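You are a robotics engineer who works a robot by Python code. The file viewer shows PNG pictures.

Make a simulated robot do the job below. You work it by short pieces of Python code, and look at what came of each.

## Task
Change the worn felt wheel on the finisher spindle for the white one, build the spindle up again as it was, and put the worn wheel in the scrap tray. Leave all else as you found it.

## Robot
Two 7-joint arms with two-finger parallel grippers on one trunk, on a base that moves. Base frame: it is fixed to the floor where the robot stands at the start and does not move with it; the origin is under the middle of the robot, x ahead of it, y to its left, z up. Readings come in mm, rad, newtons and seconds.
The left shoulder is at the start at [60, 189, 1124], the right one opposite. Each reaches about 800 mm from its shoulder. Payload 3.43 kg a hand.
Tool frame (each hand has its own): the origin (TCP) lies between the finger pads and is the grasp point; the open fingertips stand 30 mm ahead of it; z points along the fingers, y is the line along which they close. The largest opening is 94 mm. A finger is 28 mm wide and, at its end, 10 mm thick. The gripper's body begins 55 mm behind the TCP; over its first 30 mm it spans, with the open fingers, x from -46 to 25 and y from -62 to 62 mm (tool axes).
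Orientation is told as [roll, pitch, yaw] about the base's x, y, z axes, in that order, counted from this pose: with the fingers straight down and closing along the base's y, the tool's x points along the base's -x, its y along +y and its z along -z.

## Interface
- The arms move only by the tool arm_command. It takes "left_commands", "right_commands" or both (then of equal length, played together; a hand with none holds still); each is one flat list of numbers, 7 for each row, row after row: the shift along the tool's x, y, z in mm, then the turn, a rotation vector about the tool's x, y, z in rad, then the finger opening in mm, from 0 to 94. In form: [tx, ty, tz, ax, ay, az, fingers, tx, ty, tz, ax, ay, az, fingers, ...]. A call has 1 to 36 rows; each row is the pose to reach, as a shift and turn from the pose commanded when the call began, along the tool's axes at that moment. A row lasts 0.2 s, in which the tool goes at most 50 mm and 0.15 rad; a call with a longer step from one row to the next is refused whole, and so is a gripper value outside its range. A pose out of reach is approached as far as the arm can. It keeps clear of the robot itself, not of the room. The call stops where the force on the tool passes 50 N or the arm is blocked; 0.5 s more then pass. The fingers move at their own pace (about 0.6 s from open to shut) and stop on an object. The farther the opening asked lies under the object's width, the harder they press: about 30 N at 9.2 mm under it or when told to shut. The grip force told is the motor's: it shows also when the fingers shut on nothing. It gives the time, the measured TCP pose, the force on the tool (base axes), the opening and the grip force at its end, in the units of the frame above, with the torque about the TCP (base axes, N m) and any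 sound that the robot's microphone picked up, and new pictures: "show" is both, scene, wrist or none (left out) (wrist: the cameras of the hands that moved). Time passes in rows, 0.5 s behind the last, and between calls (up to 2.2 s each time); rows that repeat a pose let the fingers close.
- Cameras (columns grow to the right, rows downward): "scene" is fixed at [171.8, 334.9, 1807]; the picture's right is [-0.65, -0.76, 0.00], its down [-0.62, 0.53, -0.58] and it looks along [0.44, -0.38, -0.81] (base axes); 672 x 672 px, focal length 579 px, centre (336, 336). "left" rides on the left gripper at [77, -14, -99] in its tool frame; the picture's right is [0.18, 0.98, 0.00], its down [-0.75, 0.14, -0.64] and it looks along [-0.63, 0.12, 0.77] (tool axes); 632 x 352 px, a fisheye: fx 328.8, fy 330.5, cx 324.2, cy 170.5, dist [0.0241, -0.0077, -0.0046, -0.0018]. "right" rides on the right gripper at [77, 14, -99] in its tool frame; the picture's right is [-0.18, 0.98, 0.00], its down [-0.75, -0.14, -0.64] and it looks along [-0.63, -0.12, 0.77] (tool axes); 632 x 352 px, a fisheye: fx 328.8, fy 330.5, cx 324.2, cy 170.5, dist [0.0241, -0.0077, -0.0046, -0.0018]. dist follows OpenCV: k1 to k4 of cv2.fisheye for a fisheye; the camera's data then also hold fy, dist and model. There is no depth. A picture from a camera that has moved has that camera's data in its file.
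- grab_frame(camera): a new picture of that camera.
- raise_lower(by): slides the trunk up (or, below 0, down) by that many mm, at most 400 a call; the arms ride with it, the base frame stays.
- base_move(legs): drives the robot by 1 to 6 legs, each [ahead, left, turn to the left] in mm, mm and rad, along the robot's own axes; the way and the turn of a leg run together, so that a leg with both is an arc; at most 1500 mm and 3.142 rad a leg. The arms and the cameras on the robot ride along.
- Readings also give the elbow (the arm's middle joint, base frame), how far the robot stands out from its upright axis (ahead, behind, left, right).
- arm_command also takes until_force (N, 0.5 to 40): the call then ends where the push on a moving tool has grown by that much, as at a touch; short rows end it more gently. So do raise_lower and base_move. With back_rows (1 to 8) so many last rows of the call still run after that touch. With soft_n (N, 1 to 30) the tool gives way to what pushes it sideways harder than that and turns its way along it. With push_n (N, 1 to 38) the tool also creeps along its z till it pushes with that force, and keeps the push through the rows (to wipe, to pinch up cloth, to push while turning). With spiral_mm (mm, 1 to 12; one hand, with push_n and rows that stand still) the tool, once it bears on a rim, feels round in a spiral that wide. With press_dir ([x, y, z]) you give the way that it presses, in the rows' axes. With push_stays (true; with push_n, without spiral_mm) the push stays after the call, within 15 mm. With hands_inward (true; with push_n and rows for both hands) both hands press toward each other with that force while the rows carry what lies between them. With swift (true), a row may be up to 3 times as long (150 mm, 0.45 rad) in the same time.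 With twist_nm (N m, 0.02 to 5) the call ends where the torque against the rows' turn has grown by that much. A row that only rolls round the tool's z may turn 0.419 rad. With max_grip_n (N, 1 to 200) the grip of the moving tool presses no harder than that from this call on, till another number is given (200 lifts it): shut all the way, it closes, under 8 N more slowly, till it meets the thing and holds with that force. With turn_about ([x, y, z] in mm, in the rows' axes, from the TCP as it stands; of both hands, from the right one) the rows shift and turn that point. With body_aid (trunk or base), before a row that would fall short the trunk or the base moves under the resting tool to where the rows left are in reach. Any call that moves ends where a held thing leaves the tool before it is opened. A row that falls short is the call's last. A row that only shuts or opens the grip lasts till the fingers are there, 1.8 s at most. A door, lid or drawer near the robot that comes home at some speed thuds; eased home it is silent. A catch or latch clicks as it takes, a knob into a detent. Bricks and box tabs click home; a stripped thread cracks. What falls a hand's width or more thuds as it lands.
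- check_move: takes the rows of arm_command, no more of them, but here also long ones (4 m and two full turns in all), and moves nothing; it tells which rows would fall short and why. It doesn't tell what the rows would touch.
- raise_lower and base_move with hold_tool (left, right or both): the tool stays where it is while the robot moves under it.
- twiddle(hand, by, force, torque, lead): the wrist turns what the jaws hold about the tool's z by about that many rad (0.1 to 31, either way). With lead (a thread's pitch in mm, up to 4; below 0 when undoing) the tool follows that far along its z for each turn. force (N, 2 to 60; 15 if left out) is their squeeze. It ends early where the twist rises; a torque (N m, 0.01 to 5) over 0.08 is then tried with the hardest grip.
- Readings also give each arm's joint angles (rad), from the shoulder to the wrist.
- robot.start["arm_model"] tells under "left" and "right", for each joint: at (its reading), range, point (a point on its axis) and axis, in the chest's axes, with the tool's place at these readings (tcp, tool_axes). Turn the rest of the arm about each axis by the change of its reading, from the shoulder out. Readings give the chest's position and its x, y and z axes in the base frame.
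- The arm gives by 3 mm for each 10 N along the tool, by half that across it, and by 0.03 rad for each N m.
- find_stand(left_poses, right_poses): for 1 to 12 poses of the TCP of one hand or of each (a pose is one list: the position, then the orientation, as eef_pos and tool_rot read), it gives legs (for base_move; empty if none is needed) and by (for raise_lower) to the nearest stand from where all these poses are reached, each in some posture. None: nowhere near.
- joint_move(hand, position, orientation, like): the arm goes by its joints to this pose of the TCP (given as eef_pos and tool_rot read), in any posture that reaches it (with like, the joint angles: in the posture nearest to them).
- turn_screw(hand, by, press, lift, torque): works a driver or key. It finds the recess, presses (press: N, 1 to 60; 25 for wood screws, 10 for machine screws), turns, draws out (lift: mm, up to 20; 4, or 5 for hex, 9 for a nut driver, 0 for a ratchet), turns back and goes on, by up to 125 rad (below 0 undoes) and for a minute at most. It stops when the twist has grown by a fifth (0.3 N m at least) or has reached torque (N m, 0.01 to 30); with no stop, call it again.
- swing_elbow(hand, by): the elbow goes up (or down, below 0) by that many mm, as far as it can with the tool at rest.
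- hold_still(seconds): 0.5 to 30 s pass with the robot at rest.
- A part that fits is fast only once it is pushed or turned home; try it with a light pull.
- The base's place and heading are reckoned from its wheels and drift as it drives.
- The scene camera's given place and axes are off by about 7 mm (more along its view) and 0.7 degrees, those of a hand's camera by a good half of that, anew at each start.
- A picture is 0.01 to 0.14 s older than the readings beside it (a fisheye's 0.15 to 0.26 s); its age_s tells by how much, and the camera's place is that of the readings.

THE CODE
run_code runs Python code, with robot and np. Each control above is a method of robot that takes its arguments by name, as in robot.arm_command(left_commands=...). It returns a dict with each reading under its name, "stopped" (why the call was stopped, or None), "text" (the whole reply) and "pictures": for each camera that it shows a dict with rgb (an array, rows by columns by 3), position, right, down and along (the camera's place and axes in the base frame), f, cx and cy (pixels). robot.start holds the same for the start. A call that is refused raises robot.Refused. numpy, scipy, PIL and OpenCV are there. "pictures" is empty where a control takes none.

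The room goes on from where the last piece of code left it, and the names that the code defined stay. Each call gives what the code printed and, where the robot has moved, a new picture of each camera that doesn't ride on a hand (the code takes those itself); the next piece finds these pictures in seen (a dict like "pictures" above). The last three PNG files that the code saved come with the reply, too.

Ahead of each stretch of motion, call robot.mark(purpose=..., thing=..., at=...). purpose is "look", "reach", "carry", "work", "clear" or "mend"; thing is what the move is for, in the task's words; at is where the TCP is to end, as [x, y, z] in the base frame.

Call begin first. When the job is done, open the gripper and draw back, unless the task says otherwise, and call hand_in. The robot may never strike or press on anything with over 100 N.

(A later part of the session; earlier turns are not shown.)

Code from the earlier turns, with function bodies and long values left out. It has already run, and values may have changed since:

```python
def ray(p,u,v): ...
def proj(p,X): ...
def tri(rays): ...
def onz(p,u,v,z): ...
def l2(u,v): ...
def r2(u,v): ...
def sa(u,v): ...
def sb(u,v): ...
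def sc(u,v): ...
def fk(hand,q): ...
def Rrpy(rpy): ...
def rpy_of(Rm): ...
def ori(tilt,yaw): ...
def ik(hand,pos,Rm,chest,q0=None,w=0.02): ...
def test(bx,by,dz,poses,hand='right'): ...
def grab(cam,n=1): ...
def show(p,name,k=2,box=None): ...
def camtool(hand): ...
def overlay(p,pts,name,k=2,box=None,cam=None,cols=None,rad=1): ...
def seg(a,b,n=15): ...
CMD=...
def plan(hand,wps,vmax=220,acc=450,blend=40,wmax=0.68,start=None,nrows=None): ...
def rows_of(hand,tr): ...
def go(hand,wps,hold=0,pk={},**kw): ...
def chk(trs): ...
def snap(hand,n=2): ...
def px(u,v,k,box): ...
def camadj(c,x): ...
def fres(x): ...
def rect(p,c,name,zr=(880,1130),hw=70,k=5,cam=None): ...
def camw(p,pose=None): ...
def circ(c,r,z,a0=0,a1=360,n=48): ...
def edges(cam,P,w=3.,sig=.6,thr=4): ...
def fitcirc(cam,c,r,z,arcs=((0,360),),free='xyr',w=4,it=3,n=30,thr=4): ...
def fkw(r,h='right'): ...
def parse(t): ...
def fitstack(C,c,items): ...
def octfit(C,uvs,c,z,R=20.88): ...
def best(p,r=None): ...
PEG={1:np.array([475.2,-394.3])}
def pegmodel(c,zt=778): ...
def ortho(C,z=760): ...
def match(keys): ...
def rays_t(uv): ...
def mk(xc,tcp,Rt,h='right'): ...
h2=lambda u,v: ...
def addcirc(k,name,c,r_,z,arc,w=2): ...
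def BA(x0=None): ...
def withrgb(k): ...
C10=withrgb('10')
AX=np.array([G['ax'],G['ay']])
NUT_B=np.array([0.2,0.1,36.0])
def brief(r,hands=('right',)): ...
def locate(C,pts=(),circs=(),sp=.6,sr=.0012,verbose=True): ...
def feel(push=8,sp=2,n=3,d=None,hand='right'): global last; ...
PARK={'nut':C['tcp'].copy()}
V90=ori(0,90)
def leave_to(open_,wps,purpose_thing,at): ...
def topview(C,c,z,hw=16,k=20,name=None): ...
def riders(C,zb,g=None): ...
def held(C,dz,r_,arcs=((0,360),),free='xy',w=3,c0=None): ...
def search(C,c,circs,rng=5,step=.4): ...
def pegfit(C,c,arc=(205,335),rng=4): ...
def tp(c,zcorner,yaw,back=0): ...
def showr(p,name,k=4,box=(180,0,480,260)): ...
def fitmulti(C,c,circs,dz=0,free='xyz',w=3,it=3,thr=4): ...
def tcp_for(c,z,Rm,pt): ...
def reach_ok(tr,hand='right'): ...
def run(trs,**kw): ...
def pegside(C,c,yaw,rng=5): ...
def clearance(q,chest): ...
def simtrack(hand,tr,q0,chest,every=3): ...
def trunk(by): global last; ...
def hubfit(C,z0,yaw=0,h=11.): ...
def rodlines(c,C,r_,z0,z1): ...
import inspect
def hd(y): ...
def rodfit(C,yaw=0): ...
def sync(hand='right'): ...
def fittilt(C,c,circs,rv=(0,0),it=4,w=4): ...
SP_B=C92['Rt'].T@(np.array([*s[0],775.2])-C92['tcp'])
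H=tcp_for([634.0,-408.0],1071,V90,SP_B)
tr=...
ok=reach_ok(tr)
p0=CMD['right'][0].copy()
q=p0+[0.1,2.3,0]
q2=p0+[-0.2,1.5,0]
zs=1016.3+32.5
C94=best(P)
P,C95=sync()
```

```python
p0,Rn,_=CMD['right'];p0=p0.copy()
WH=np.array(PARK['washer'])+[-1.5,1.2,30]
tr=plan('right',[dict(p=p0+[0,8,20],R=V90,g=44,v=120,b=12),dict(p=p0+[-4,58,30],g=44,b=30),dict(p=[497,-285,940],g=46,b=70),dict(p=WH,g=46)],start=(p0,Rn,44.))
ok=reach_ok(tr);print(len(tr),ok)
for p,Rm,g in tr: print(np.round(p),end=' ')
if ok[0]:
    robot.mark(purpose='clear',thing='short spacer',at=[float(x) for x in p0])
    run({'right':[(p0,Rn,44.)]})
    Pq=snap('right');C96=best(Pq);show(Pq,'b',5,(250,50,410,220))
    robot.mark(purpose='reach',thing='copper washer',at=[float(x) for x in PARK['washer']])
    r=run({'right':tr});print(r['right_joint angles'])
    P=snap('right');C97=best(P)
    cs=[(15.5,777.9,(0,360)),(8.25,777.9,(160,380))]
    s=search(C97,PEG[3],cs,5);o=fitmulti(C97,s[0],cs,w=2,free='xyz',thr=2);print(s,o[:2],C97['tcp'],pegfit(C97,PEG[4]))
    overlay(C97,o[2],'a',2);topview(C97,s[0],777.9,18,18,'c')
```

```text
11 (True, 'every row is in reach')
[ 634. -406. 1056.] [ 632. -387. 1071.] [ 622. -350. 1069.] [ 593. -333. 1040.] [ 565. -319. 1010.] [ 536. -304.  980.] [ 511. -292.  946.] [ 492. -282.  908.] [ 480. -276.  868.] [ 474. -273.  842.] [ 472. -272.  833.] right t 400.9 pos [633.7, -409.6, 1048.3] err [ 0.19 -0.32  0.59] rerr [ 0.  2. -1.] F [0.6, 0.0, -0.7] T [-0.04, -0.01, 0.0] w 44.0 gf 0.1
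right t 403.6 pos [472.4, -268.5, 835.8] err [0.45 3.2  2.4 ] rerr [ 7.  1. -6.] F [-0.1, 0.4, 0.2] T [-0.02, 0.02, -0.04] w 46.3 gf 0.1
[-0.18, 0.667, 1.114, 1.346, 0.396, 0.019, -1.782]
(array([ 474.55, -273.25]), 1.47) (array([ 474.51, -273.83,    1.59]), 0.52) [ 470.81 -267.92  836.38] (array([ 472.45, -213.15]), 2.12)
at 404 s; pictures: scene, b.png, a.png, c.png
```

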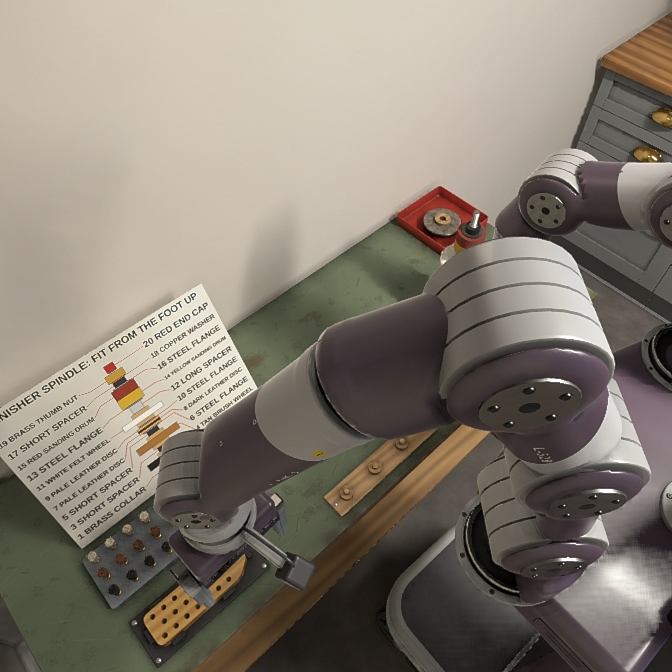

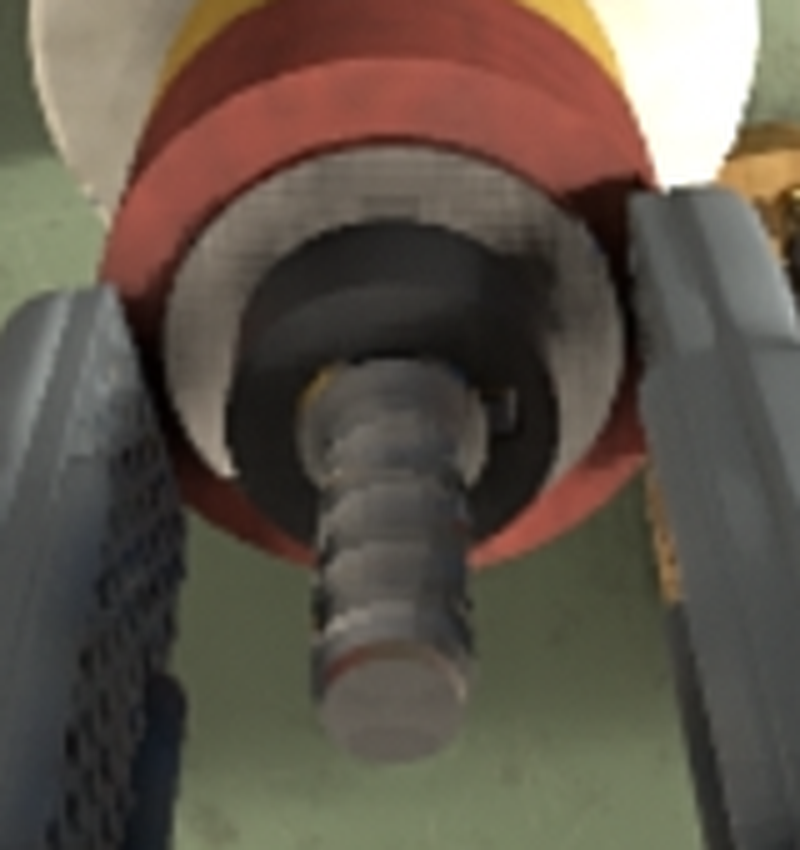

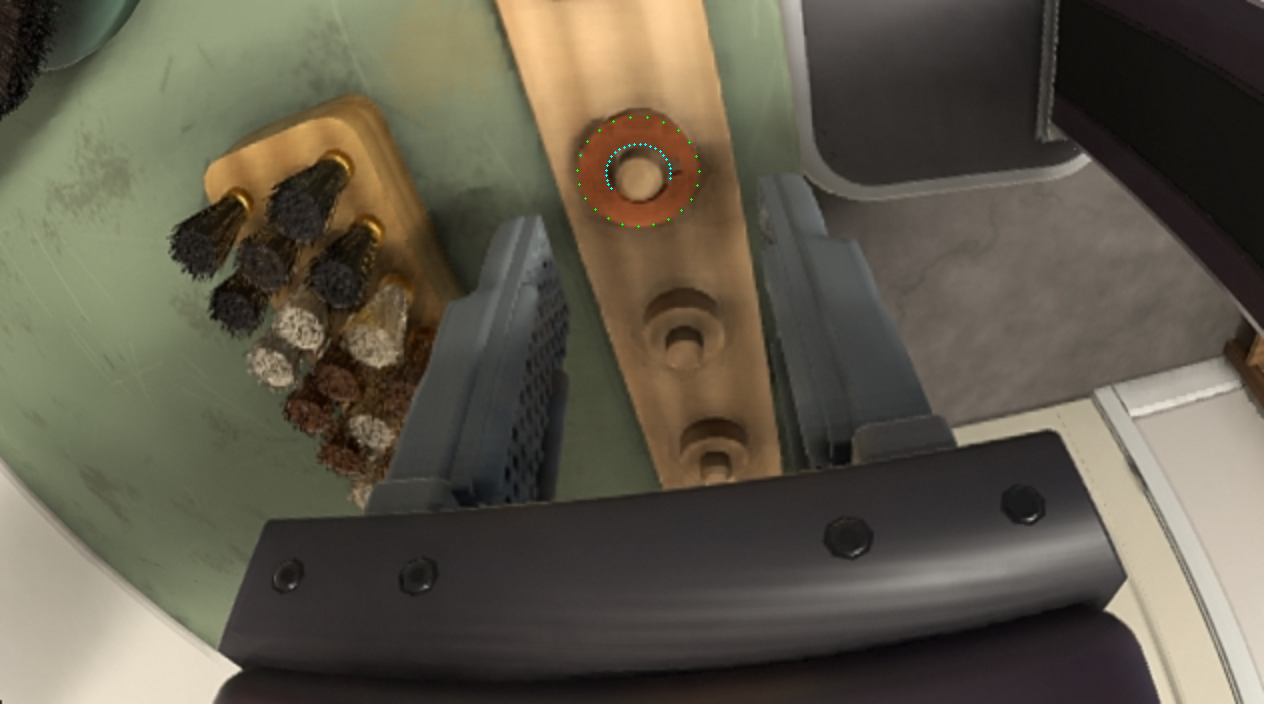

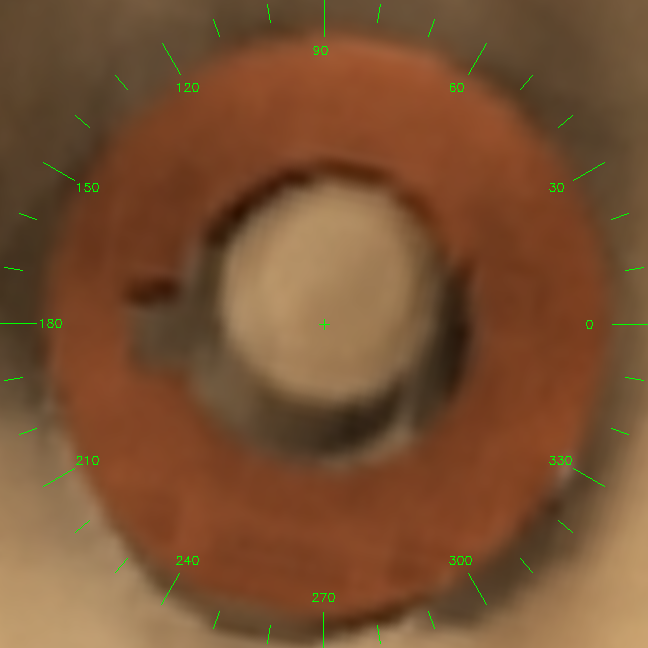

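```python
G=np.array([473.4,-273.2,803.0])
r=go('right',[dict(p=G,g=42,v=80)]);print(r['right_joint angles'])
P=snap('right');C98=best(P)
cs=[(15.5,777.9,(0,360)),(8.25,777.9,(160,380))]
s=search(C98,[474.4,-273.3],cs,4);o=fitmulti(C98,s[0],cs,w=2,free='xyz',thr=2);print(s,o[:2],C98['tcp'],np.degrees(rpy_of(C98['Rt'])))
overlay(C98,o[2],'a',4,(230,20,430,200))
```

```text
right t 404.8 pos [472.1, -269.6, 804.2] err [-1.3  3.6  1.2] rerr [ 0.  2. -6.] F [0.4, -0.1, 0.9] T [0.03, -0.01, 0.0] w 42.1 gf 0.1
[-0.178, 0.791, 1.11, 1.239, 0.387, 0.003, -1.773]
(array([ 474.8, -274.2]), 1.5) (array([ 474.97, -273.91,    0.35]), 0.53) [ 472.51 -269.56  804.6 ] [ 0.1  -0.03 89.7 ]
at 405 s; pictures: scene, a.png
```

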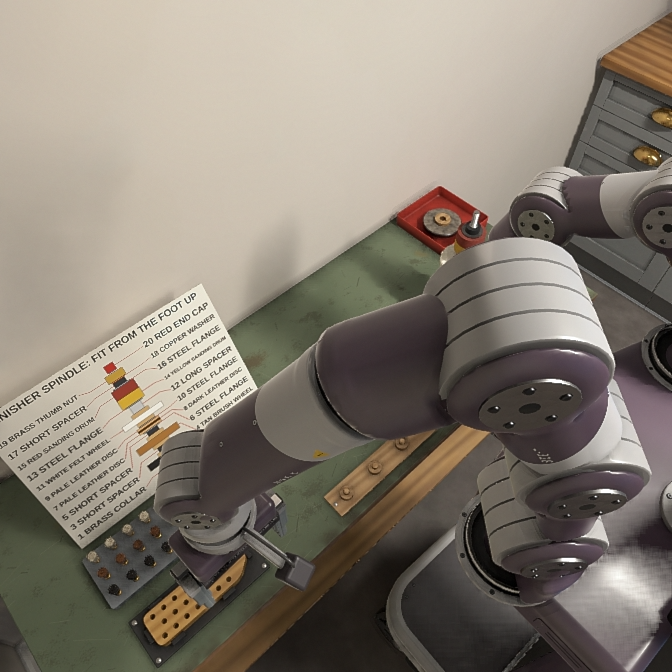

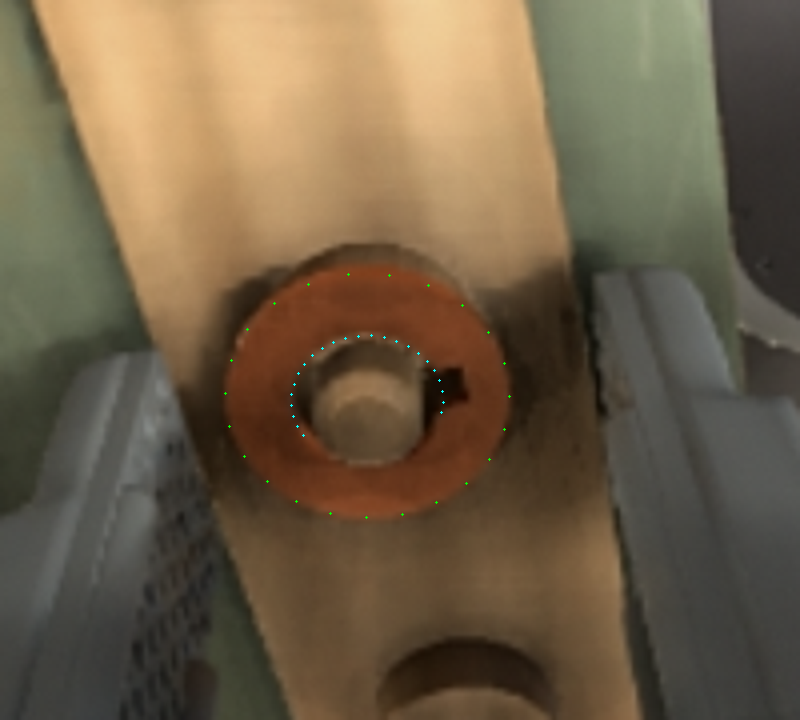

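```python
G=CMD['right'][0]+[2.3,-4.2,-1.4]
tr=plan('right',[dict(p=G,g=38,v=40)]);tr+=[(G,V90,38.),(G,V90,23.),(G,V90,23.)]
r=run({'right':tr});print(r['right_joint angles'])
P=snap('right');C99=best(P)
cs=[(15.5,777.9,(40,140)),(15.5,775.2,(220,320)),(8.25,777.9,(200,380))]
s=search(C99,[474.6,-273.8],cs,3);print(s,C99['tcp'],np.degrees(rpy_of(C99['Rt'])))
WA_B=C99['Rt'].T@(np.array([*s[0],775.2])-C99['tcp']);print(V90@WA_B)
overlay(C99,[circ(s[0],r_,z,*a,24) for r_,z,a in cs],'a',4,(230,20,430,200))
```

```text
right t 406.1 pos [475.4, -275.3, 802.1] err [-0.3  2.1  0.5] rerr [ 6. -0. -7.] F [0.3, 0.4, -0.9] T [-0.01, -0.01, -0.02] w 29.8 gf 21.2
[-0.161, 0.789, 1.136, 1.199, 0.375, 0.017, -1.78]
(array([ 474.55, -273.65]), 1.61) [ 474.38 -274.67  802.64] [ 0.03 -0.33 89.66]
[  0.18   0.87 -27.44]
at 406 s; pictures: scene, a.png
```

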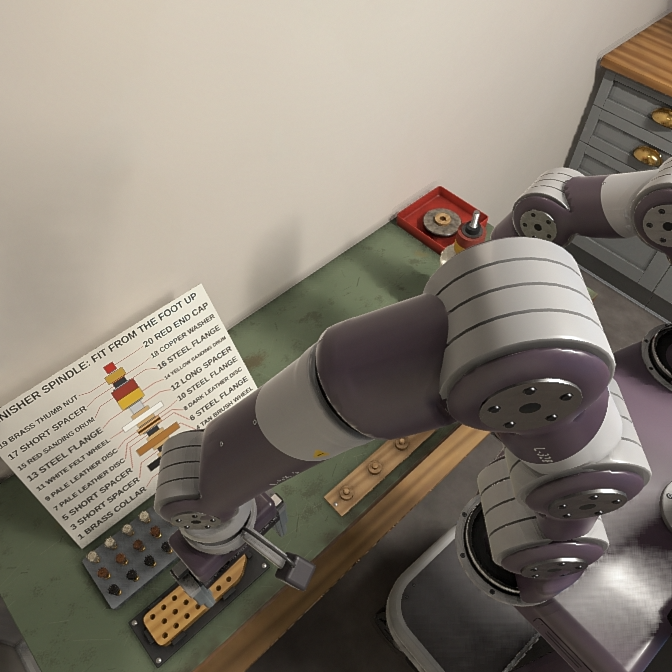

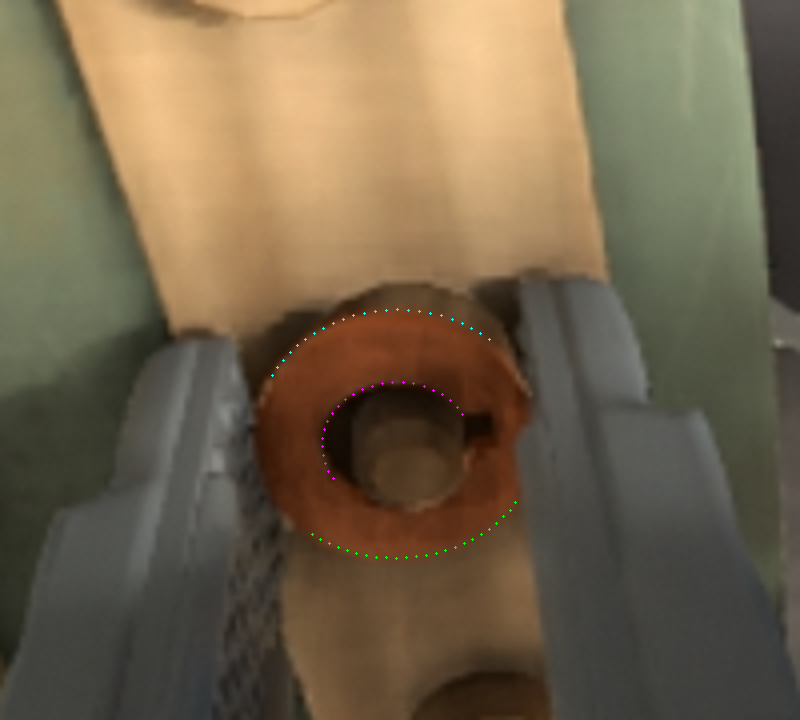

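```python
p0,Rn,_=CMD['right']
H=tcp_for([633.4,-407.6],1072,V90,WA_B)
tr=plan('right',[dict(p=p0+[-0.5,0,45],v=90,b=25),dict(p=[545,-355,1090],b=90),dict(p=H+[-6,4,14],b=12,v=160),dict(p=H,v=60)])
ok=reach_ok(tr);print(len(tr),ok,H)
for p,Rm,g in tr: print(np.round(p),end=' ')
if ok[0]:
    robot.mark(purpose='carry',thing='copper washer',at=[float(x) for x in tcp_for(AX,1028.3,V90,WA_B)])
    r=run({'right':tr});print(r['right_joint angles'])
    P=snap('right');C100=best(P)
    b=C100['tcp']+C100['Rt']@WA_B
    cs=[(15.5,b[2]+2.7,(40,140)),(15.5,b[2],(220,320)),(8.25,b[2]+2.7,(200,380))]
    s=search(C100,b,cs,3);print(s,b,C100['tcp'],np.degrees(rpy_of(C100['Rt'])))
    cs3=[(27.8,1014,(190,350)),(27.8,989.2,(215,325)),(21,1016.5,(190,350)),(14,1016.5,(215,325))]
    s3=search(C100,AX,cs3,4);o3=fitmulti(C100,s3[0],cs3,w=2,free='xy',thr=2);o4=fitmulti(C100,s3[0],cs3,w=2,free='xyz',thr=2);print(s3,o3[:2],o4[:2])
    overlay(C100,[circ(s[0],r_,z,*a,24) for r_,z,a in cs]+o3[2]+rodlines(o3[0][:2],C100,5.75,1031,1063)+[circ(o3[0][:2],5,1063.5,0,360,20)],'a',4,(230,0,430,220))
    topview(C100,s[0],b[2]+2.7,18,18,'c')
```

```text
15 (True, 'every row is in reach') [ 633.22 -408.47 1099.44]
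[ 476. -277.  810.] [ 475. -277.  827.] [ 477. -279.  844.] [ 481. -284.  866.] [ 491. -295.  901.] [ 502. -307.  939.] [ 513. -319.  978.] [ 524. -331. 1016.] [ 538. -345. 1053.] [ 555. -359. 1079.] [ 575. -373. 1097.] [ 599. -388. 1106.] [ 621. -401. 1111.] [ 630. -406. 1106.] [ 633. -408. 1099.] right t 410.1 pos [632.4, -410.6, 1099.1] err [-0.82 -2.13 -0.34] rerr [ 6.  1. -7.] F [-0.4, -0.3, 0.1] T [-0.01, 0.0, 0.01] w 29.8 gf 21.3
[0.197, 0.71, 0.017, 1.627, 0.009, 0.789, -1.77]
(array([ 632.09, -408.41]), 1.84) [ 631.99 -408.56 1071.06] [ 631.82 -409.58 1098.5 ] [ 0.03 -0.33 89.66]
(array([ 632.7 , -410.43]), 2.26) (array([ 632.7 , -410.49,    0.  ]), 0.35) (array([ 632.82, -410.04,   -1.64]), 0.34)
at 410 s; pictures: scene, a.png, c.png
```

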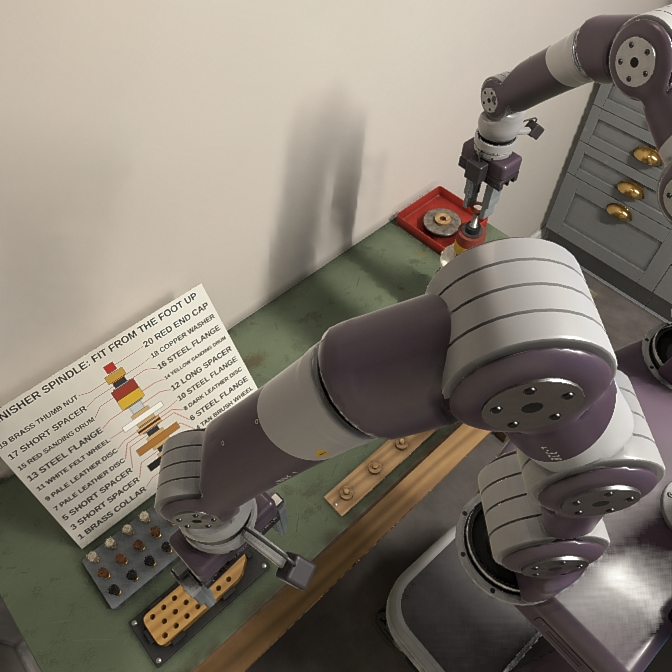

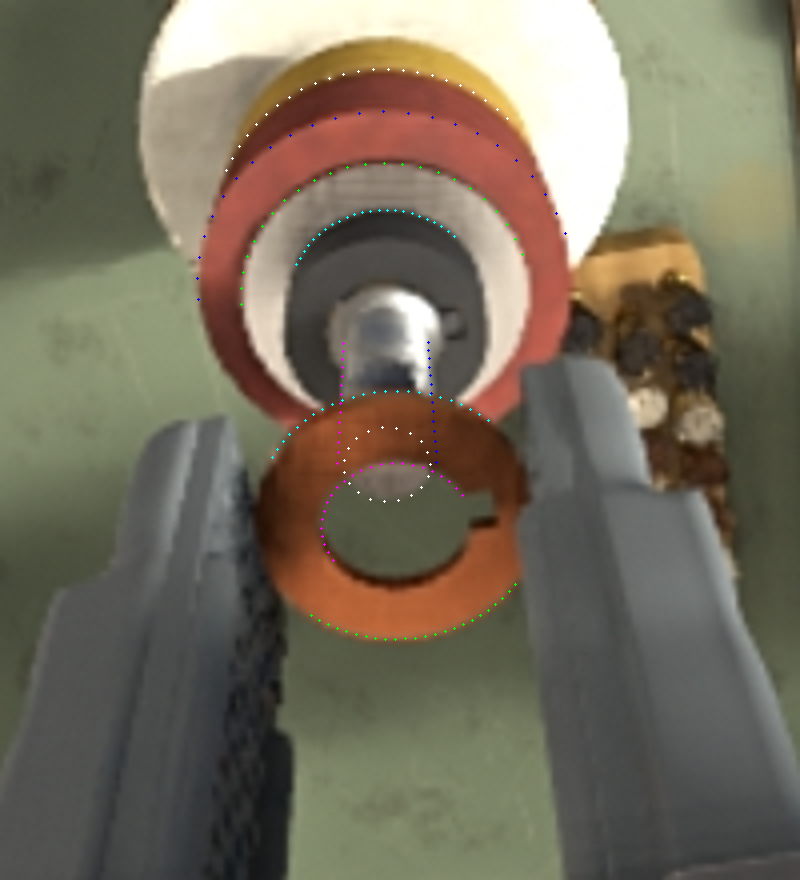

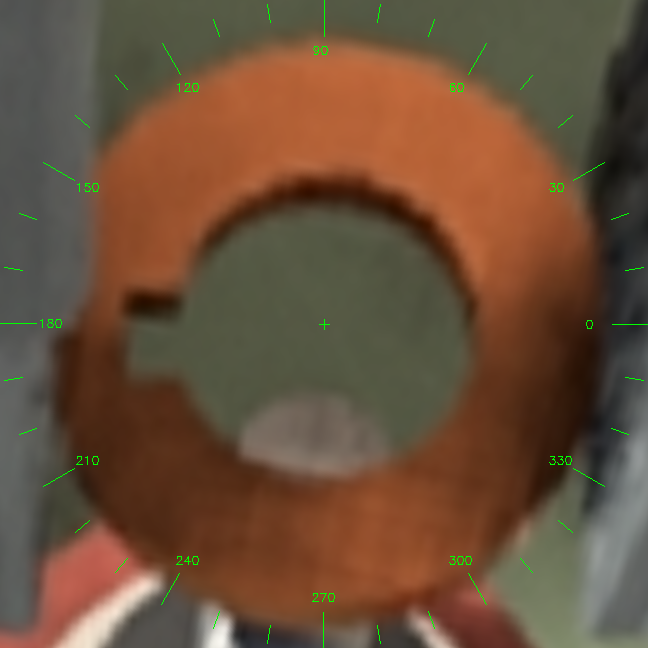

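```python
p0=CMD['right'][0].copy();q=p0+[0.2,-1.3,0];q2=p0+[-0.3,-1.3,0]
zs=1028.3+27.4
r=go('right',[dict(p=q+[0,0,-3],v=20,b=1),dict(p=[q2[0],q2[1],zs+6],v=60,b=0),dict(p=[q2[0],q2[1],zs-3.5],v=12)],until_force=2.5)
P=snap('right');C101=best(P);print(C101['tcp'],C101['tcp']+C101['Rt']@WA_B)
show(P,'a',5,(250,50,410,230))
```

```text
right t 413.2 pos [633.5, -410.3, 1054.1] err [ 0.58 -0.53  0.  ] rerr [ 6. -0. -7.] F [1.5, -0.1, 0.8] T [-0.02, 0.0, 0.01] w 29.8 gf 20.9
  > stopped in row 9 (right hand): the force on the tool changed by as much as was asked; the commanded pose now lies on the row's line, as far along as the tool got
[ 633.08 -409.75 1053.55] [ 633.24 -408.72 1026.12]
at 413 s; pictures: scene, a.png
```

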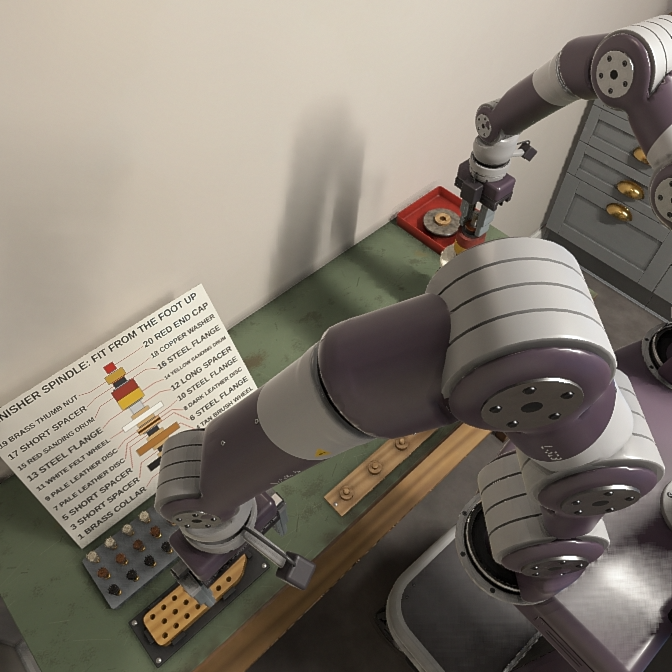

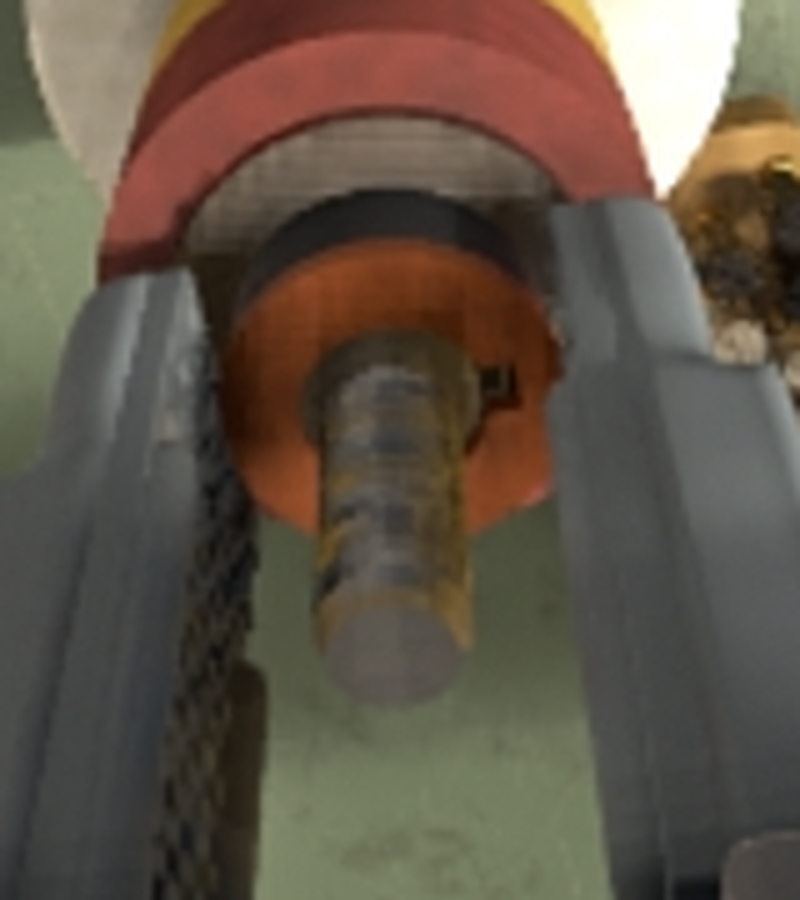

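```python
p0,Rn,_=CMD['right'];p0=p0.copy()
NH=np.array(PARK['nut'])+[-0.5,0.5,30]
tr=plan('right',[dict(p=p0+[0,4,24],R=V90,g=46,v=120,b=12),dict(p=p0+[-14,26,50],g=48,b=25),dict(p=[545,-385,1060],g=52,b=50),dict(p=[488,-392,930],g=54,b=70),dict(p=NH,g=54)],start=(p0,Rn,46.))
ok=reach_ok(tr);print(len(tr),ok)
for p,Rm,g in tr:
    # clearance of the finger boxes from the rod
    d=[]
    for sx in(-1,1):
        dx=max(abs(p[0]+sx*(g/2+9)-633.5)-9,0);dy=max(abs(p[1]+408.6)-14,0);dz=max(p[2]-30-1063.5,0)
        d.append(np.hypot(max(np.hypot(dx,dy)-6,0),dz))
    print(np.round(p),round(min(d),1))
```

```text
11 (True, 'every row is in reach')
[ 633. -408. 1063.] 16.4
[ 629. -400. 1084.] 13.2
[ 603. -384. 1094.] 4.4
[ 567. -385. 1071.] 19.4
[ 538. -386. 1039.] 46.0
[ 519. -388. 1000.] 64.6
[ 503. -390.  960.] 80.3
[ 490. -392.  918.] 92.4
[ 482. -393.  877.] 100.6
[ 479. -393.  851.] 104.0
[ 477. -393.  842.] 105.1
at 413 s; pictures: scene
```

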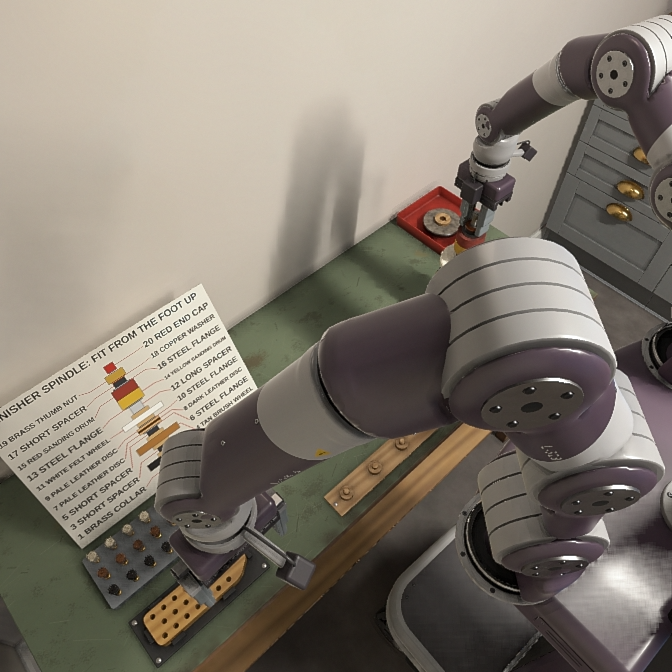

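```python
tr=plan('right',[dict(p=p0+[0,8,20],R=V90,g=46,v=120,b=12),dict(p=p0+[-6,52,38],g=48,b=25),dict(p=[545,-370,1050],g=52,b=50),dict(p=[488,-390,930],g=54,b=70),dict(p=NH,g=54)],start=(p0,Rn,46.))
ok=reach_ok(tr);print(len(tr),ok)
def fclear(tr):
    out=[]
    for (pa,_,ga),(pb,_,gb) in zip(tr[:-1],tr[1:]):
        for t in np.linspace(0,1,6):
            p=pa+(pb-pa)*t;g=ga+(gb-ga)*t
            for sx in(-1,1):
                dx=max(abs(p[0]+sx*(g/2+9)-633.5)-9,0);dy=max(abs(p[1]+408.6)-14,0);dz=max(p[2]-30-1063.5,0)
                out.append(np.hypot(max(np.hypot(dx,dy)-6,0),dz))
    return min(out)
print(fclear(tr))
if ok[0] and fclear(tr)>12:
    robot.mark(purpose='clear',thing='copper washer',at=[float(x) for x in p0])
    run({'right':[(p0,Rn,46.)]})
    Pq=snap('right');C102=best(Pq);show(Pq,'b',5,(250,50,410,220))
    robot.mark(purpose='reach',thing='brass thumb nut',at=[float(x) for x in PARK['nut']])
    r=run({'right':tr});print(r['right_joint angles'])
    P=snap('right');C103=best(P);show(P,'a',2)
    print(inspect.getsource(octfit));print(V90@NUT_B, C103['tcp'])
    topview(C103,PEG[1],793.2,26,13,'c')
```

```text
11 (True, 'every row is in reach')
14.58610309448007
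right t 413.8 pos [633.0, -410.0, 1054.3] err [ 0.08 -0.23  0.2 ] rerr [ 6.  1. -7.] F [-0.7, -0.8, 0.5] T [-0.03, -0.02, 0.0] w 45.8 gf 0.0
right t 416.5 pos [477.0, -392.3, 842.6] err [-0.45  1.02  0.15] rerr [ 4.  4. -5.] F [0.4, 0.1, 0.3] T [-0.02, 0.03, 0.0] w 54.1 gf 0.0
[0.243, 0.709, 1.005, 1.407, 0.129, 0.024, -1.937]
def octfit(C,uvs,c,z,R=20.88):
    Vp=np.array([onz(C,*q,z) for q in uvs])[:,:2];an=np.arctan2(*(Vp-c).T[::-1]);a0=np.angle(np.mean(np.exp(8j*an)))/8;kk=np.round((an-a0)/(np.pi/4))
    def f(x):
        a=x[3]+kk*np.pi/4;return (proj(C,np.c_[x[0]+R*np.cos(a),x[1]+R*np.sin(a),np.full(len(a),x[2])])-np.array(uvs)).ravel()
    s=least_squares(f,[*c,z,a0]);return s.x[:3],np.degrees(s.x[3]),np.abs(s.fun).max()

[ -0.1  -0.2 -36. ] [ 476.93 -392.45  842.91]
at 416 s; pictures: scene, b.png, a.png, c.png
```

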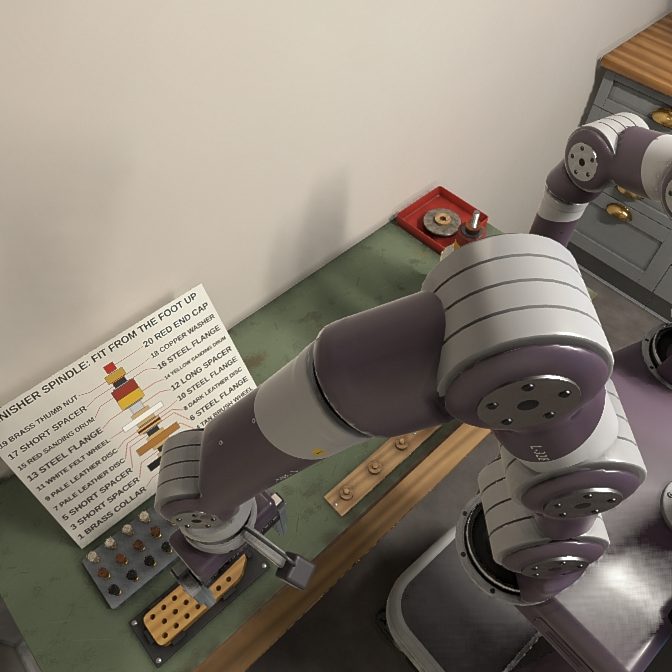

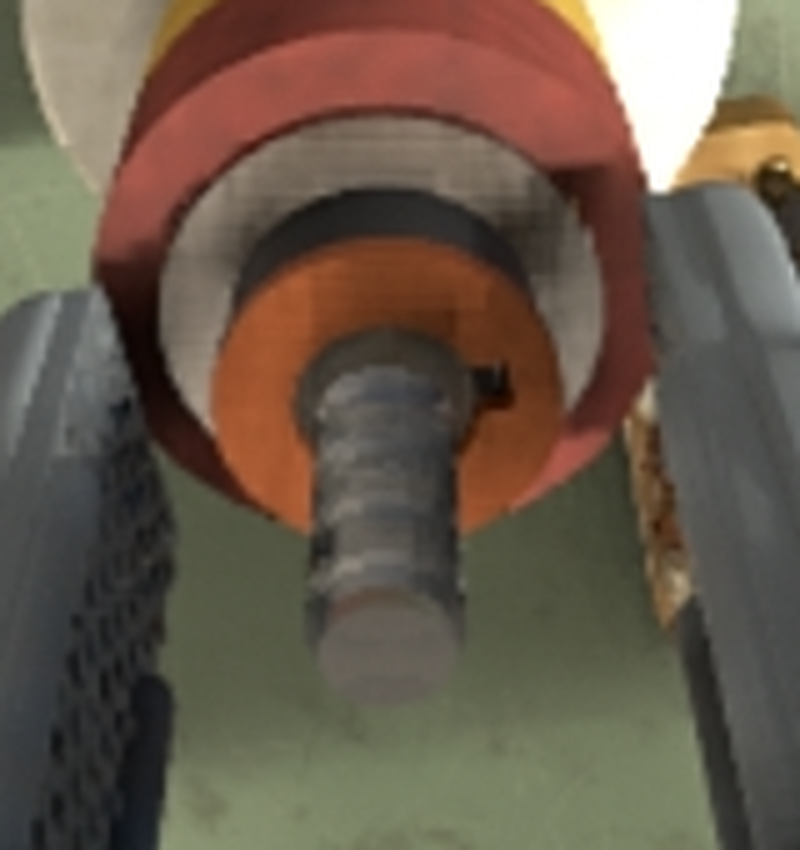

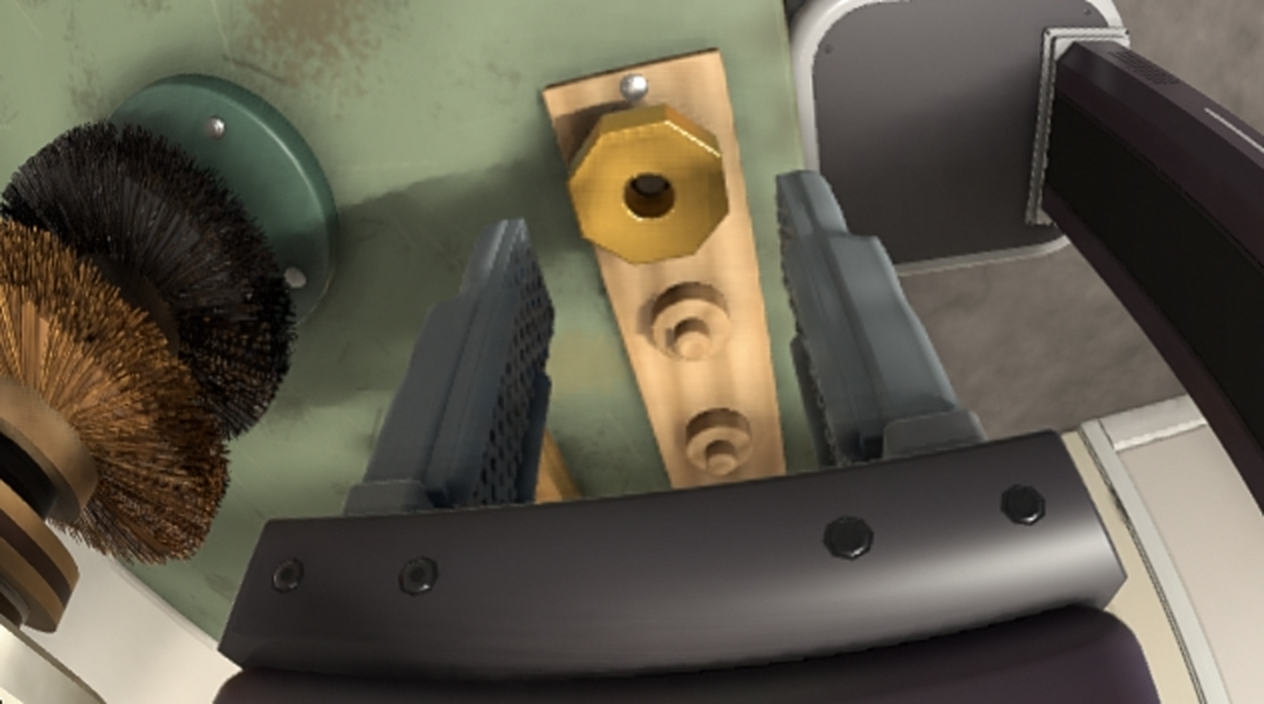

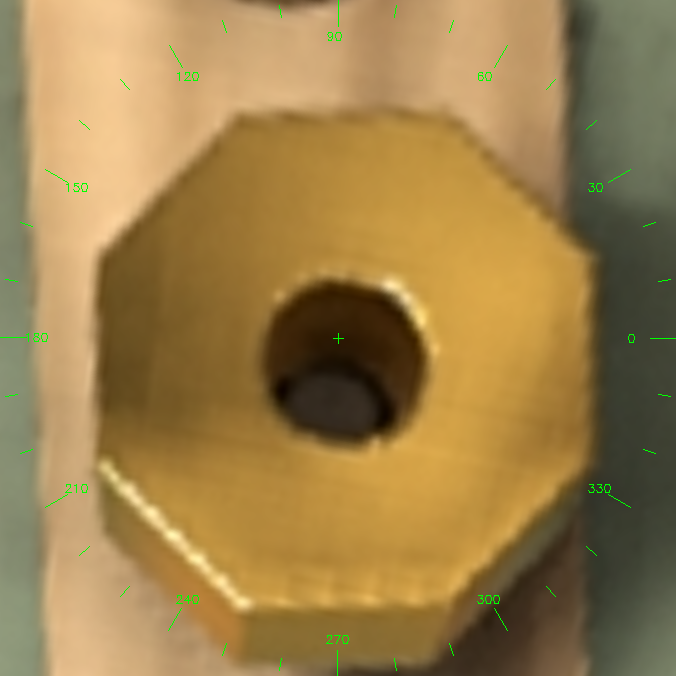

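```python
G=CMD['right'][0]+[1.0,-2.2,0];G[2]=808.5
r=go('right',[dict(p=G,g=48,v=90)]);print(r['right_joint angles'])
P=snap('right');C104=best(P)
cs=[(6.3,793.2,(0,360))]
s=search(C104,[478.5,-395],cs,3);print(s,C104['tcp'],np.degrees(rpy_of(C104['Rt'])))
def octpts(c,z,a0=22.5,R=20.88,n=6):
    V=[np.array([c[0]+R*np.cos(np.radians(a0+45*k)),c[1]+R*np.sin(np.radians(a0+45*k)),z]) for k in range(9)]
    return np.vstack([seg(V[k],V[k+1],n) for k in range(8)])
overlay(C104,[circ(s[0],6.3,793.2,0,360,24),octpts(s[0],793.2),octpts(s[0],775.2)],'a',4,(230,20,430,220))
```

```text
right t 417.9 pos [478.0, -392.2, 808.8] err [-0.45  3.32  0.3 ] rerr [ 3. -1. -6.] F [0.0, -0.7, -0.7] T [-0.01, -0.01, -0.01] w 48.4 gf 0.1
[0.243, 0.805, 1.065, 1.25, 0.136, 0.021, -1.944]
(array([ 478.8, -395.1]), 2.73) [ 477.8  -391.94  809.65] [-0.02 -0.19 89.69]
at 418 s; pictures: scene, a.png
```

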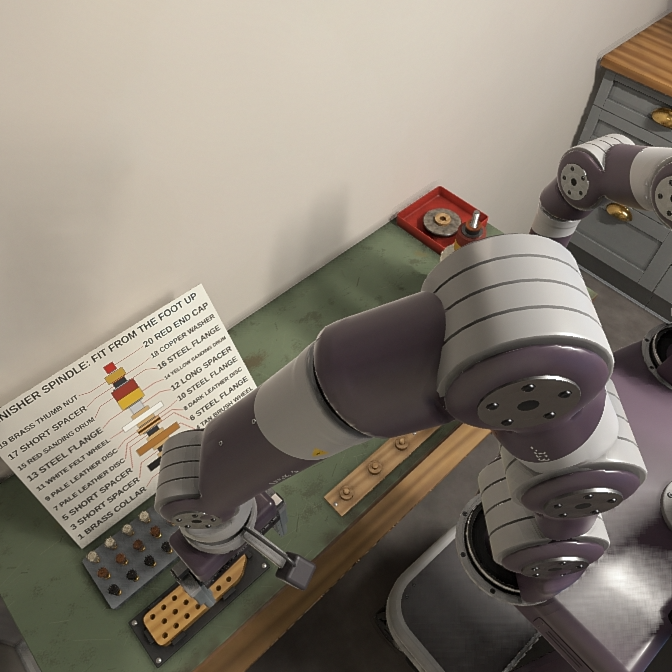

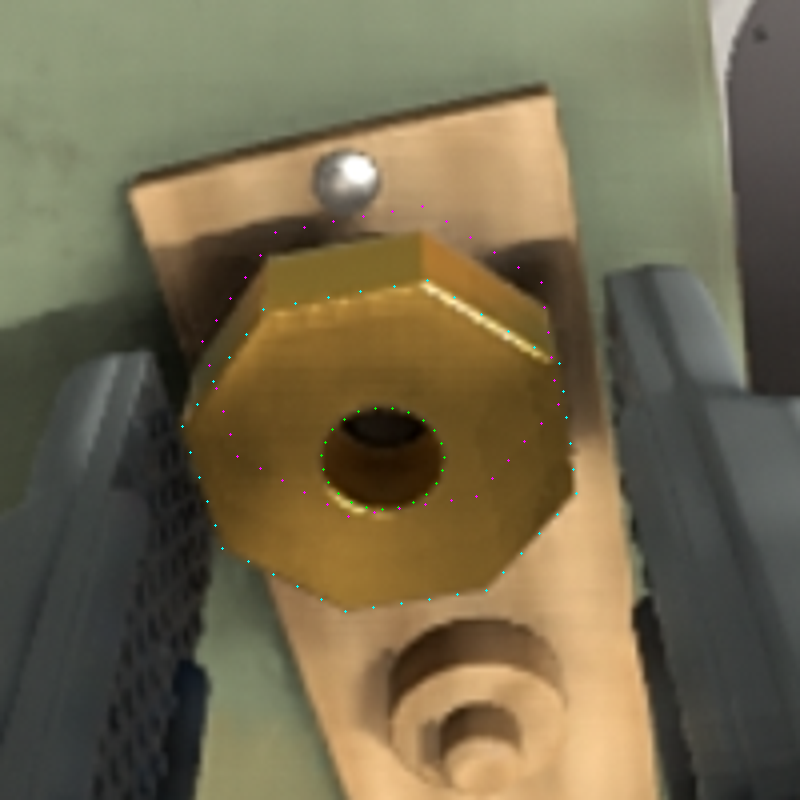

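```python
G=CMD['right'][0]+[0.8,-2.6,-0.3]
tr=plan('right',[dict(p=G,g=45,v=40)]);tr+=[(G,V90,45.),(G,V90,31.),(G,V90,31.)]
r=run({'right':tr});print(r['right_joint angles'])
P=snap('right');C105=best(P)
s=search(C105,[478.8,-395],cs,3);print(s,C105['tcp'],np.degrees(rpy_of(C105['Rt'])))
NUT_B2=C105['Rt'].T@(np.array([*s[0],775.2])-C105['tcp']);print(V90@NUT_B2,r['right_mean force'] if 'right_mean force' in r else '')
overlay(C105,[circ(s[0],6.3,793.2,0,360,24),octpts(s[0],793.2),octpts(s[0],781.2)],'a',4,(230,20,430,220));show(C10,'b',4,(230,20,430,220));print(C10['tcp'])
```

```text
right t 419.1 pos [478.9, -393.7, 808.8] err [-0.35  4.42  0.6 ] rerr [ 4.  6. -8.] F [-1.5, -1.3, 0.1] T [-0.03, 0.03, -0.05] w 38.3 gf 24.1
[0.25, 0.834, 1.016, 1.278, 0.11, 0.019, -1.923]
(array([ 478.7, -393. ]), 2.8) [ 478.62 -394.18  809.24] [ 0.34 -0.22 89.57]
[  0.27   1.05 -34.04] [-0.99, -0.74, -0.17]
[ 633.36 -408.07 1080.75]
at 419 s; pictures: scene, a.png, b.png
```

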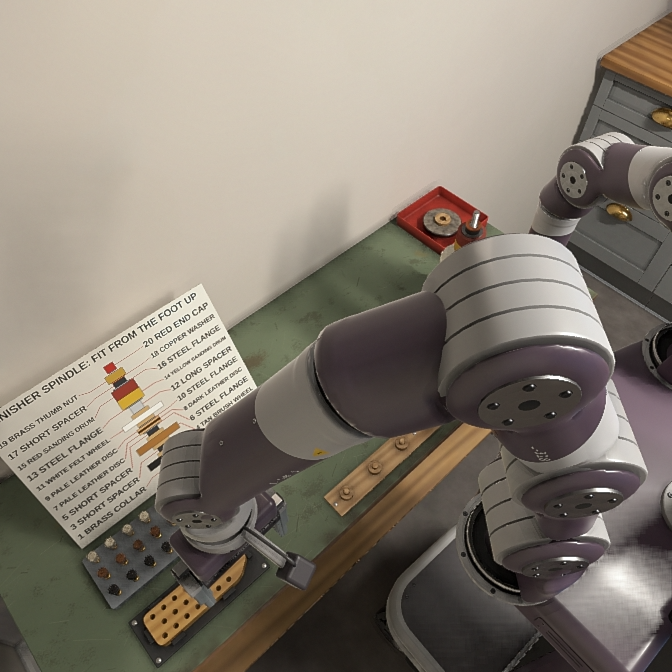

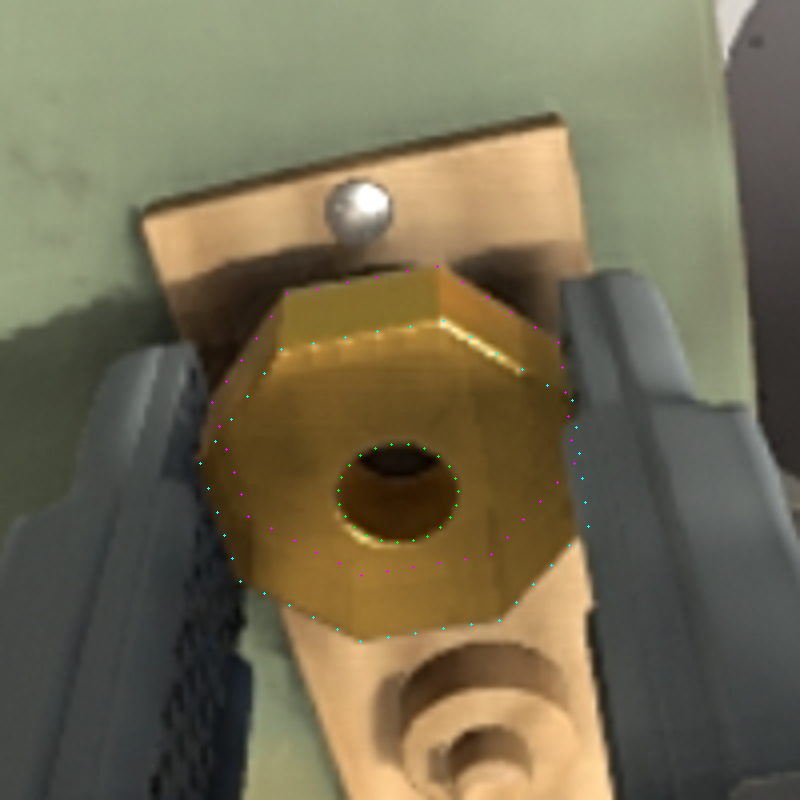

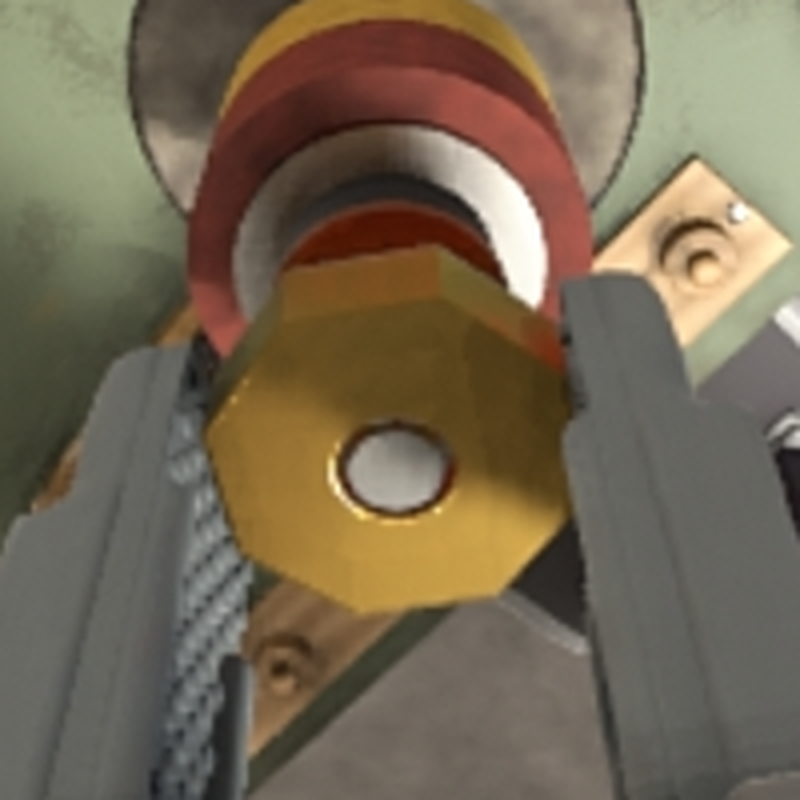

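```python
p0,Rn,_=CMD['right']
H=tcp_for([633.6,-407.6],1070,V90,NUT_B2)
tr=plan('right',[dict(p=p0+[0,0,16],v=40,b=0),dict(p=p0+[0,0,55],v=140,b=25),dict(p=[540,-402,1095],b=90),dict(p=H+[-8,0,14],b=12,v=160),dict(p=H,v=60)])
ok=reach_ok(tr);print(len(tr),ok,H)
for p,Rm,g in tr: print(np.round(p),end=' ')
if ok[0]:
    robot.mark(purpose='carry',thing='brass thumb nut',at=[float(x) for x in tcp_for(AX,1043,V90,NUT_B2)])
    r=run({'right':tr});print(r['right_joint angles'])
    P=snap('right');C106=best(P)
    b=C106['tcp']+C106['Rt']@NUT_B2
    cs=[(6.3,b[2]+18,(0,360))]
    s=search(C106,b,cs,3);print(s,b,C106['tcp'],np.degrees(rpy_of(C106['Rt'])))
    cs3=[(27.8,1014,(190,350)),(27.8,989.2,(215,325)),(21,1016.5,(190,350)),(14,1016.5,(225,315))]
    s3=search(C106,AX,cs3,4);o3=fitmulti(C106,s3[0],cs3,w=2,free='xy',thr=2);o4=fitmulti(C106,s3[0],cs3,w=2,free='xyz',thr=2);print(s3,o3[:2],o4[:2])
    overlay(C106,[circ(s[0],6.3,b[2]+18,0,360,24),octpts(s[0],b[2]+18)]+o3[2]+rodlines(o3[0][:2],C106,5.75,1031,1063),'a',4,(230,0,430,220))
    for C,B,zt in((C95,SP_B,0),(C101,WA_B,0),(C102,WA_B,0),(C10,NUT_B,0)):
        cs4=[(27.8,1014,(200,340)),(27.8,989.2,(225,315)),(21,1016.5,(215,325))]
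        if C is C10:
            a=np.degrees(rpy_of(C['Rt'])[2])-90;cs4=[(r_,z,(a0+a,a1+a)) for r_,z,(a0,a1) in cs4]
        s4=search(C,AX,cs4,4);print(np.round(s4[0],2),np.round(C['tcp']+C['Rt']@B,2))
```

```text
15 (True, 'every row is in reach') [ 633.33 -408.65 1104.04]
[ 479. -398.  814.] [ 479. -398.  821.] [ 479. -398.  832.] [ 480. -398.  856.] [ 485. -398.  886.] [ 496. -399.  926.] [ 506. -400.  966.] [ 517. -401. 1006.] [ 529. -401. 1045.] [ 546. -403. 1078.] [ 567. -404. 1099.] [ 595. -406. 1110.] [ 619. -408. 1116.] [ 630. -409. 1110.] [ 633. -409. 1104.] right t 422.6 pos [631.5, -407.3, 1103.6] err [-1.83  1.35 -0.44] rerr [ 4. -2. -5.] F [0.3, -0.8, -1.6] T [-0.02, -0.03, -0.02] w 38.3 gf 24.5
[0.195, 0.459, 0.503, 1.316, 0.005, 0.86, -1.765]
(array([ 631.61, -406.14]), 2.55) [ 631.66 -406.14 1069.81] [ 631.3  -407.32 1103.85] [-0.13 -0.21 89.74]
(array([ 634.65, -409.43]), 2.09) (array([ 634.7 , -409.46,    0.  ]), 0.35) (array([ 634.75, -409.27,   -0.71]), 0.35)
[ 633.65 -409.38] [ 634.   -408.53 1015.19]
[ 633.55 -410.08] [ 633.24 -408.72 1026.12]
[ 633.65 -409.93] [ 632.67 -408.44 1026.3 ]
[ 634.05 -408.38] [ 633.17 -408.16 1044.75]
at 423 s; pictures: scene, a.png
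```

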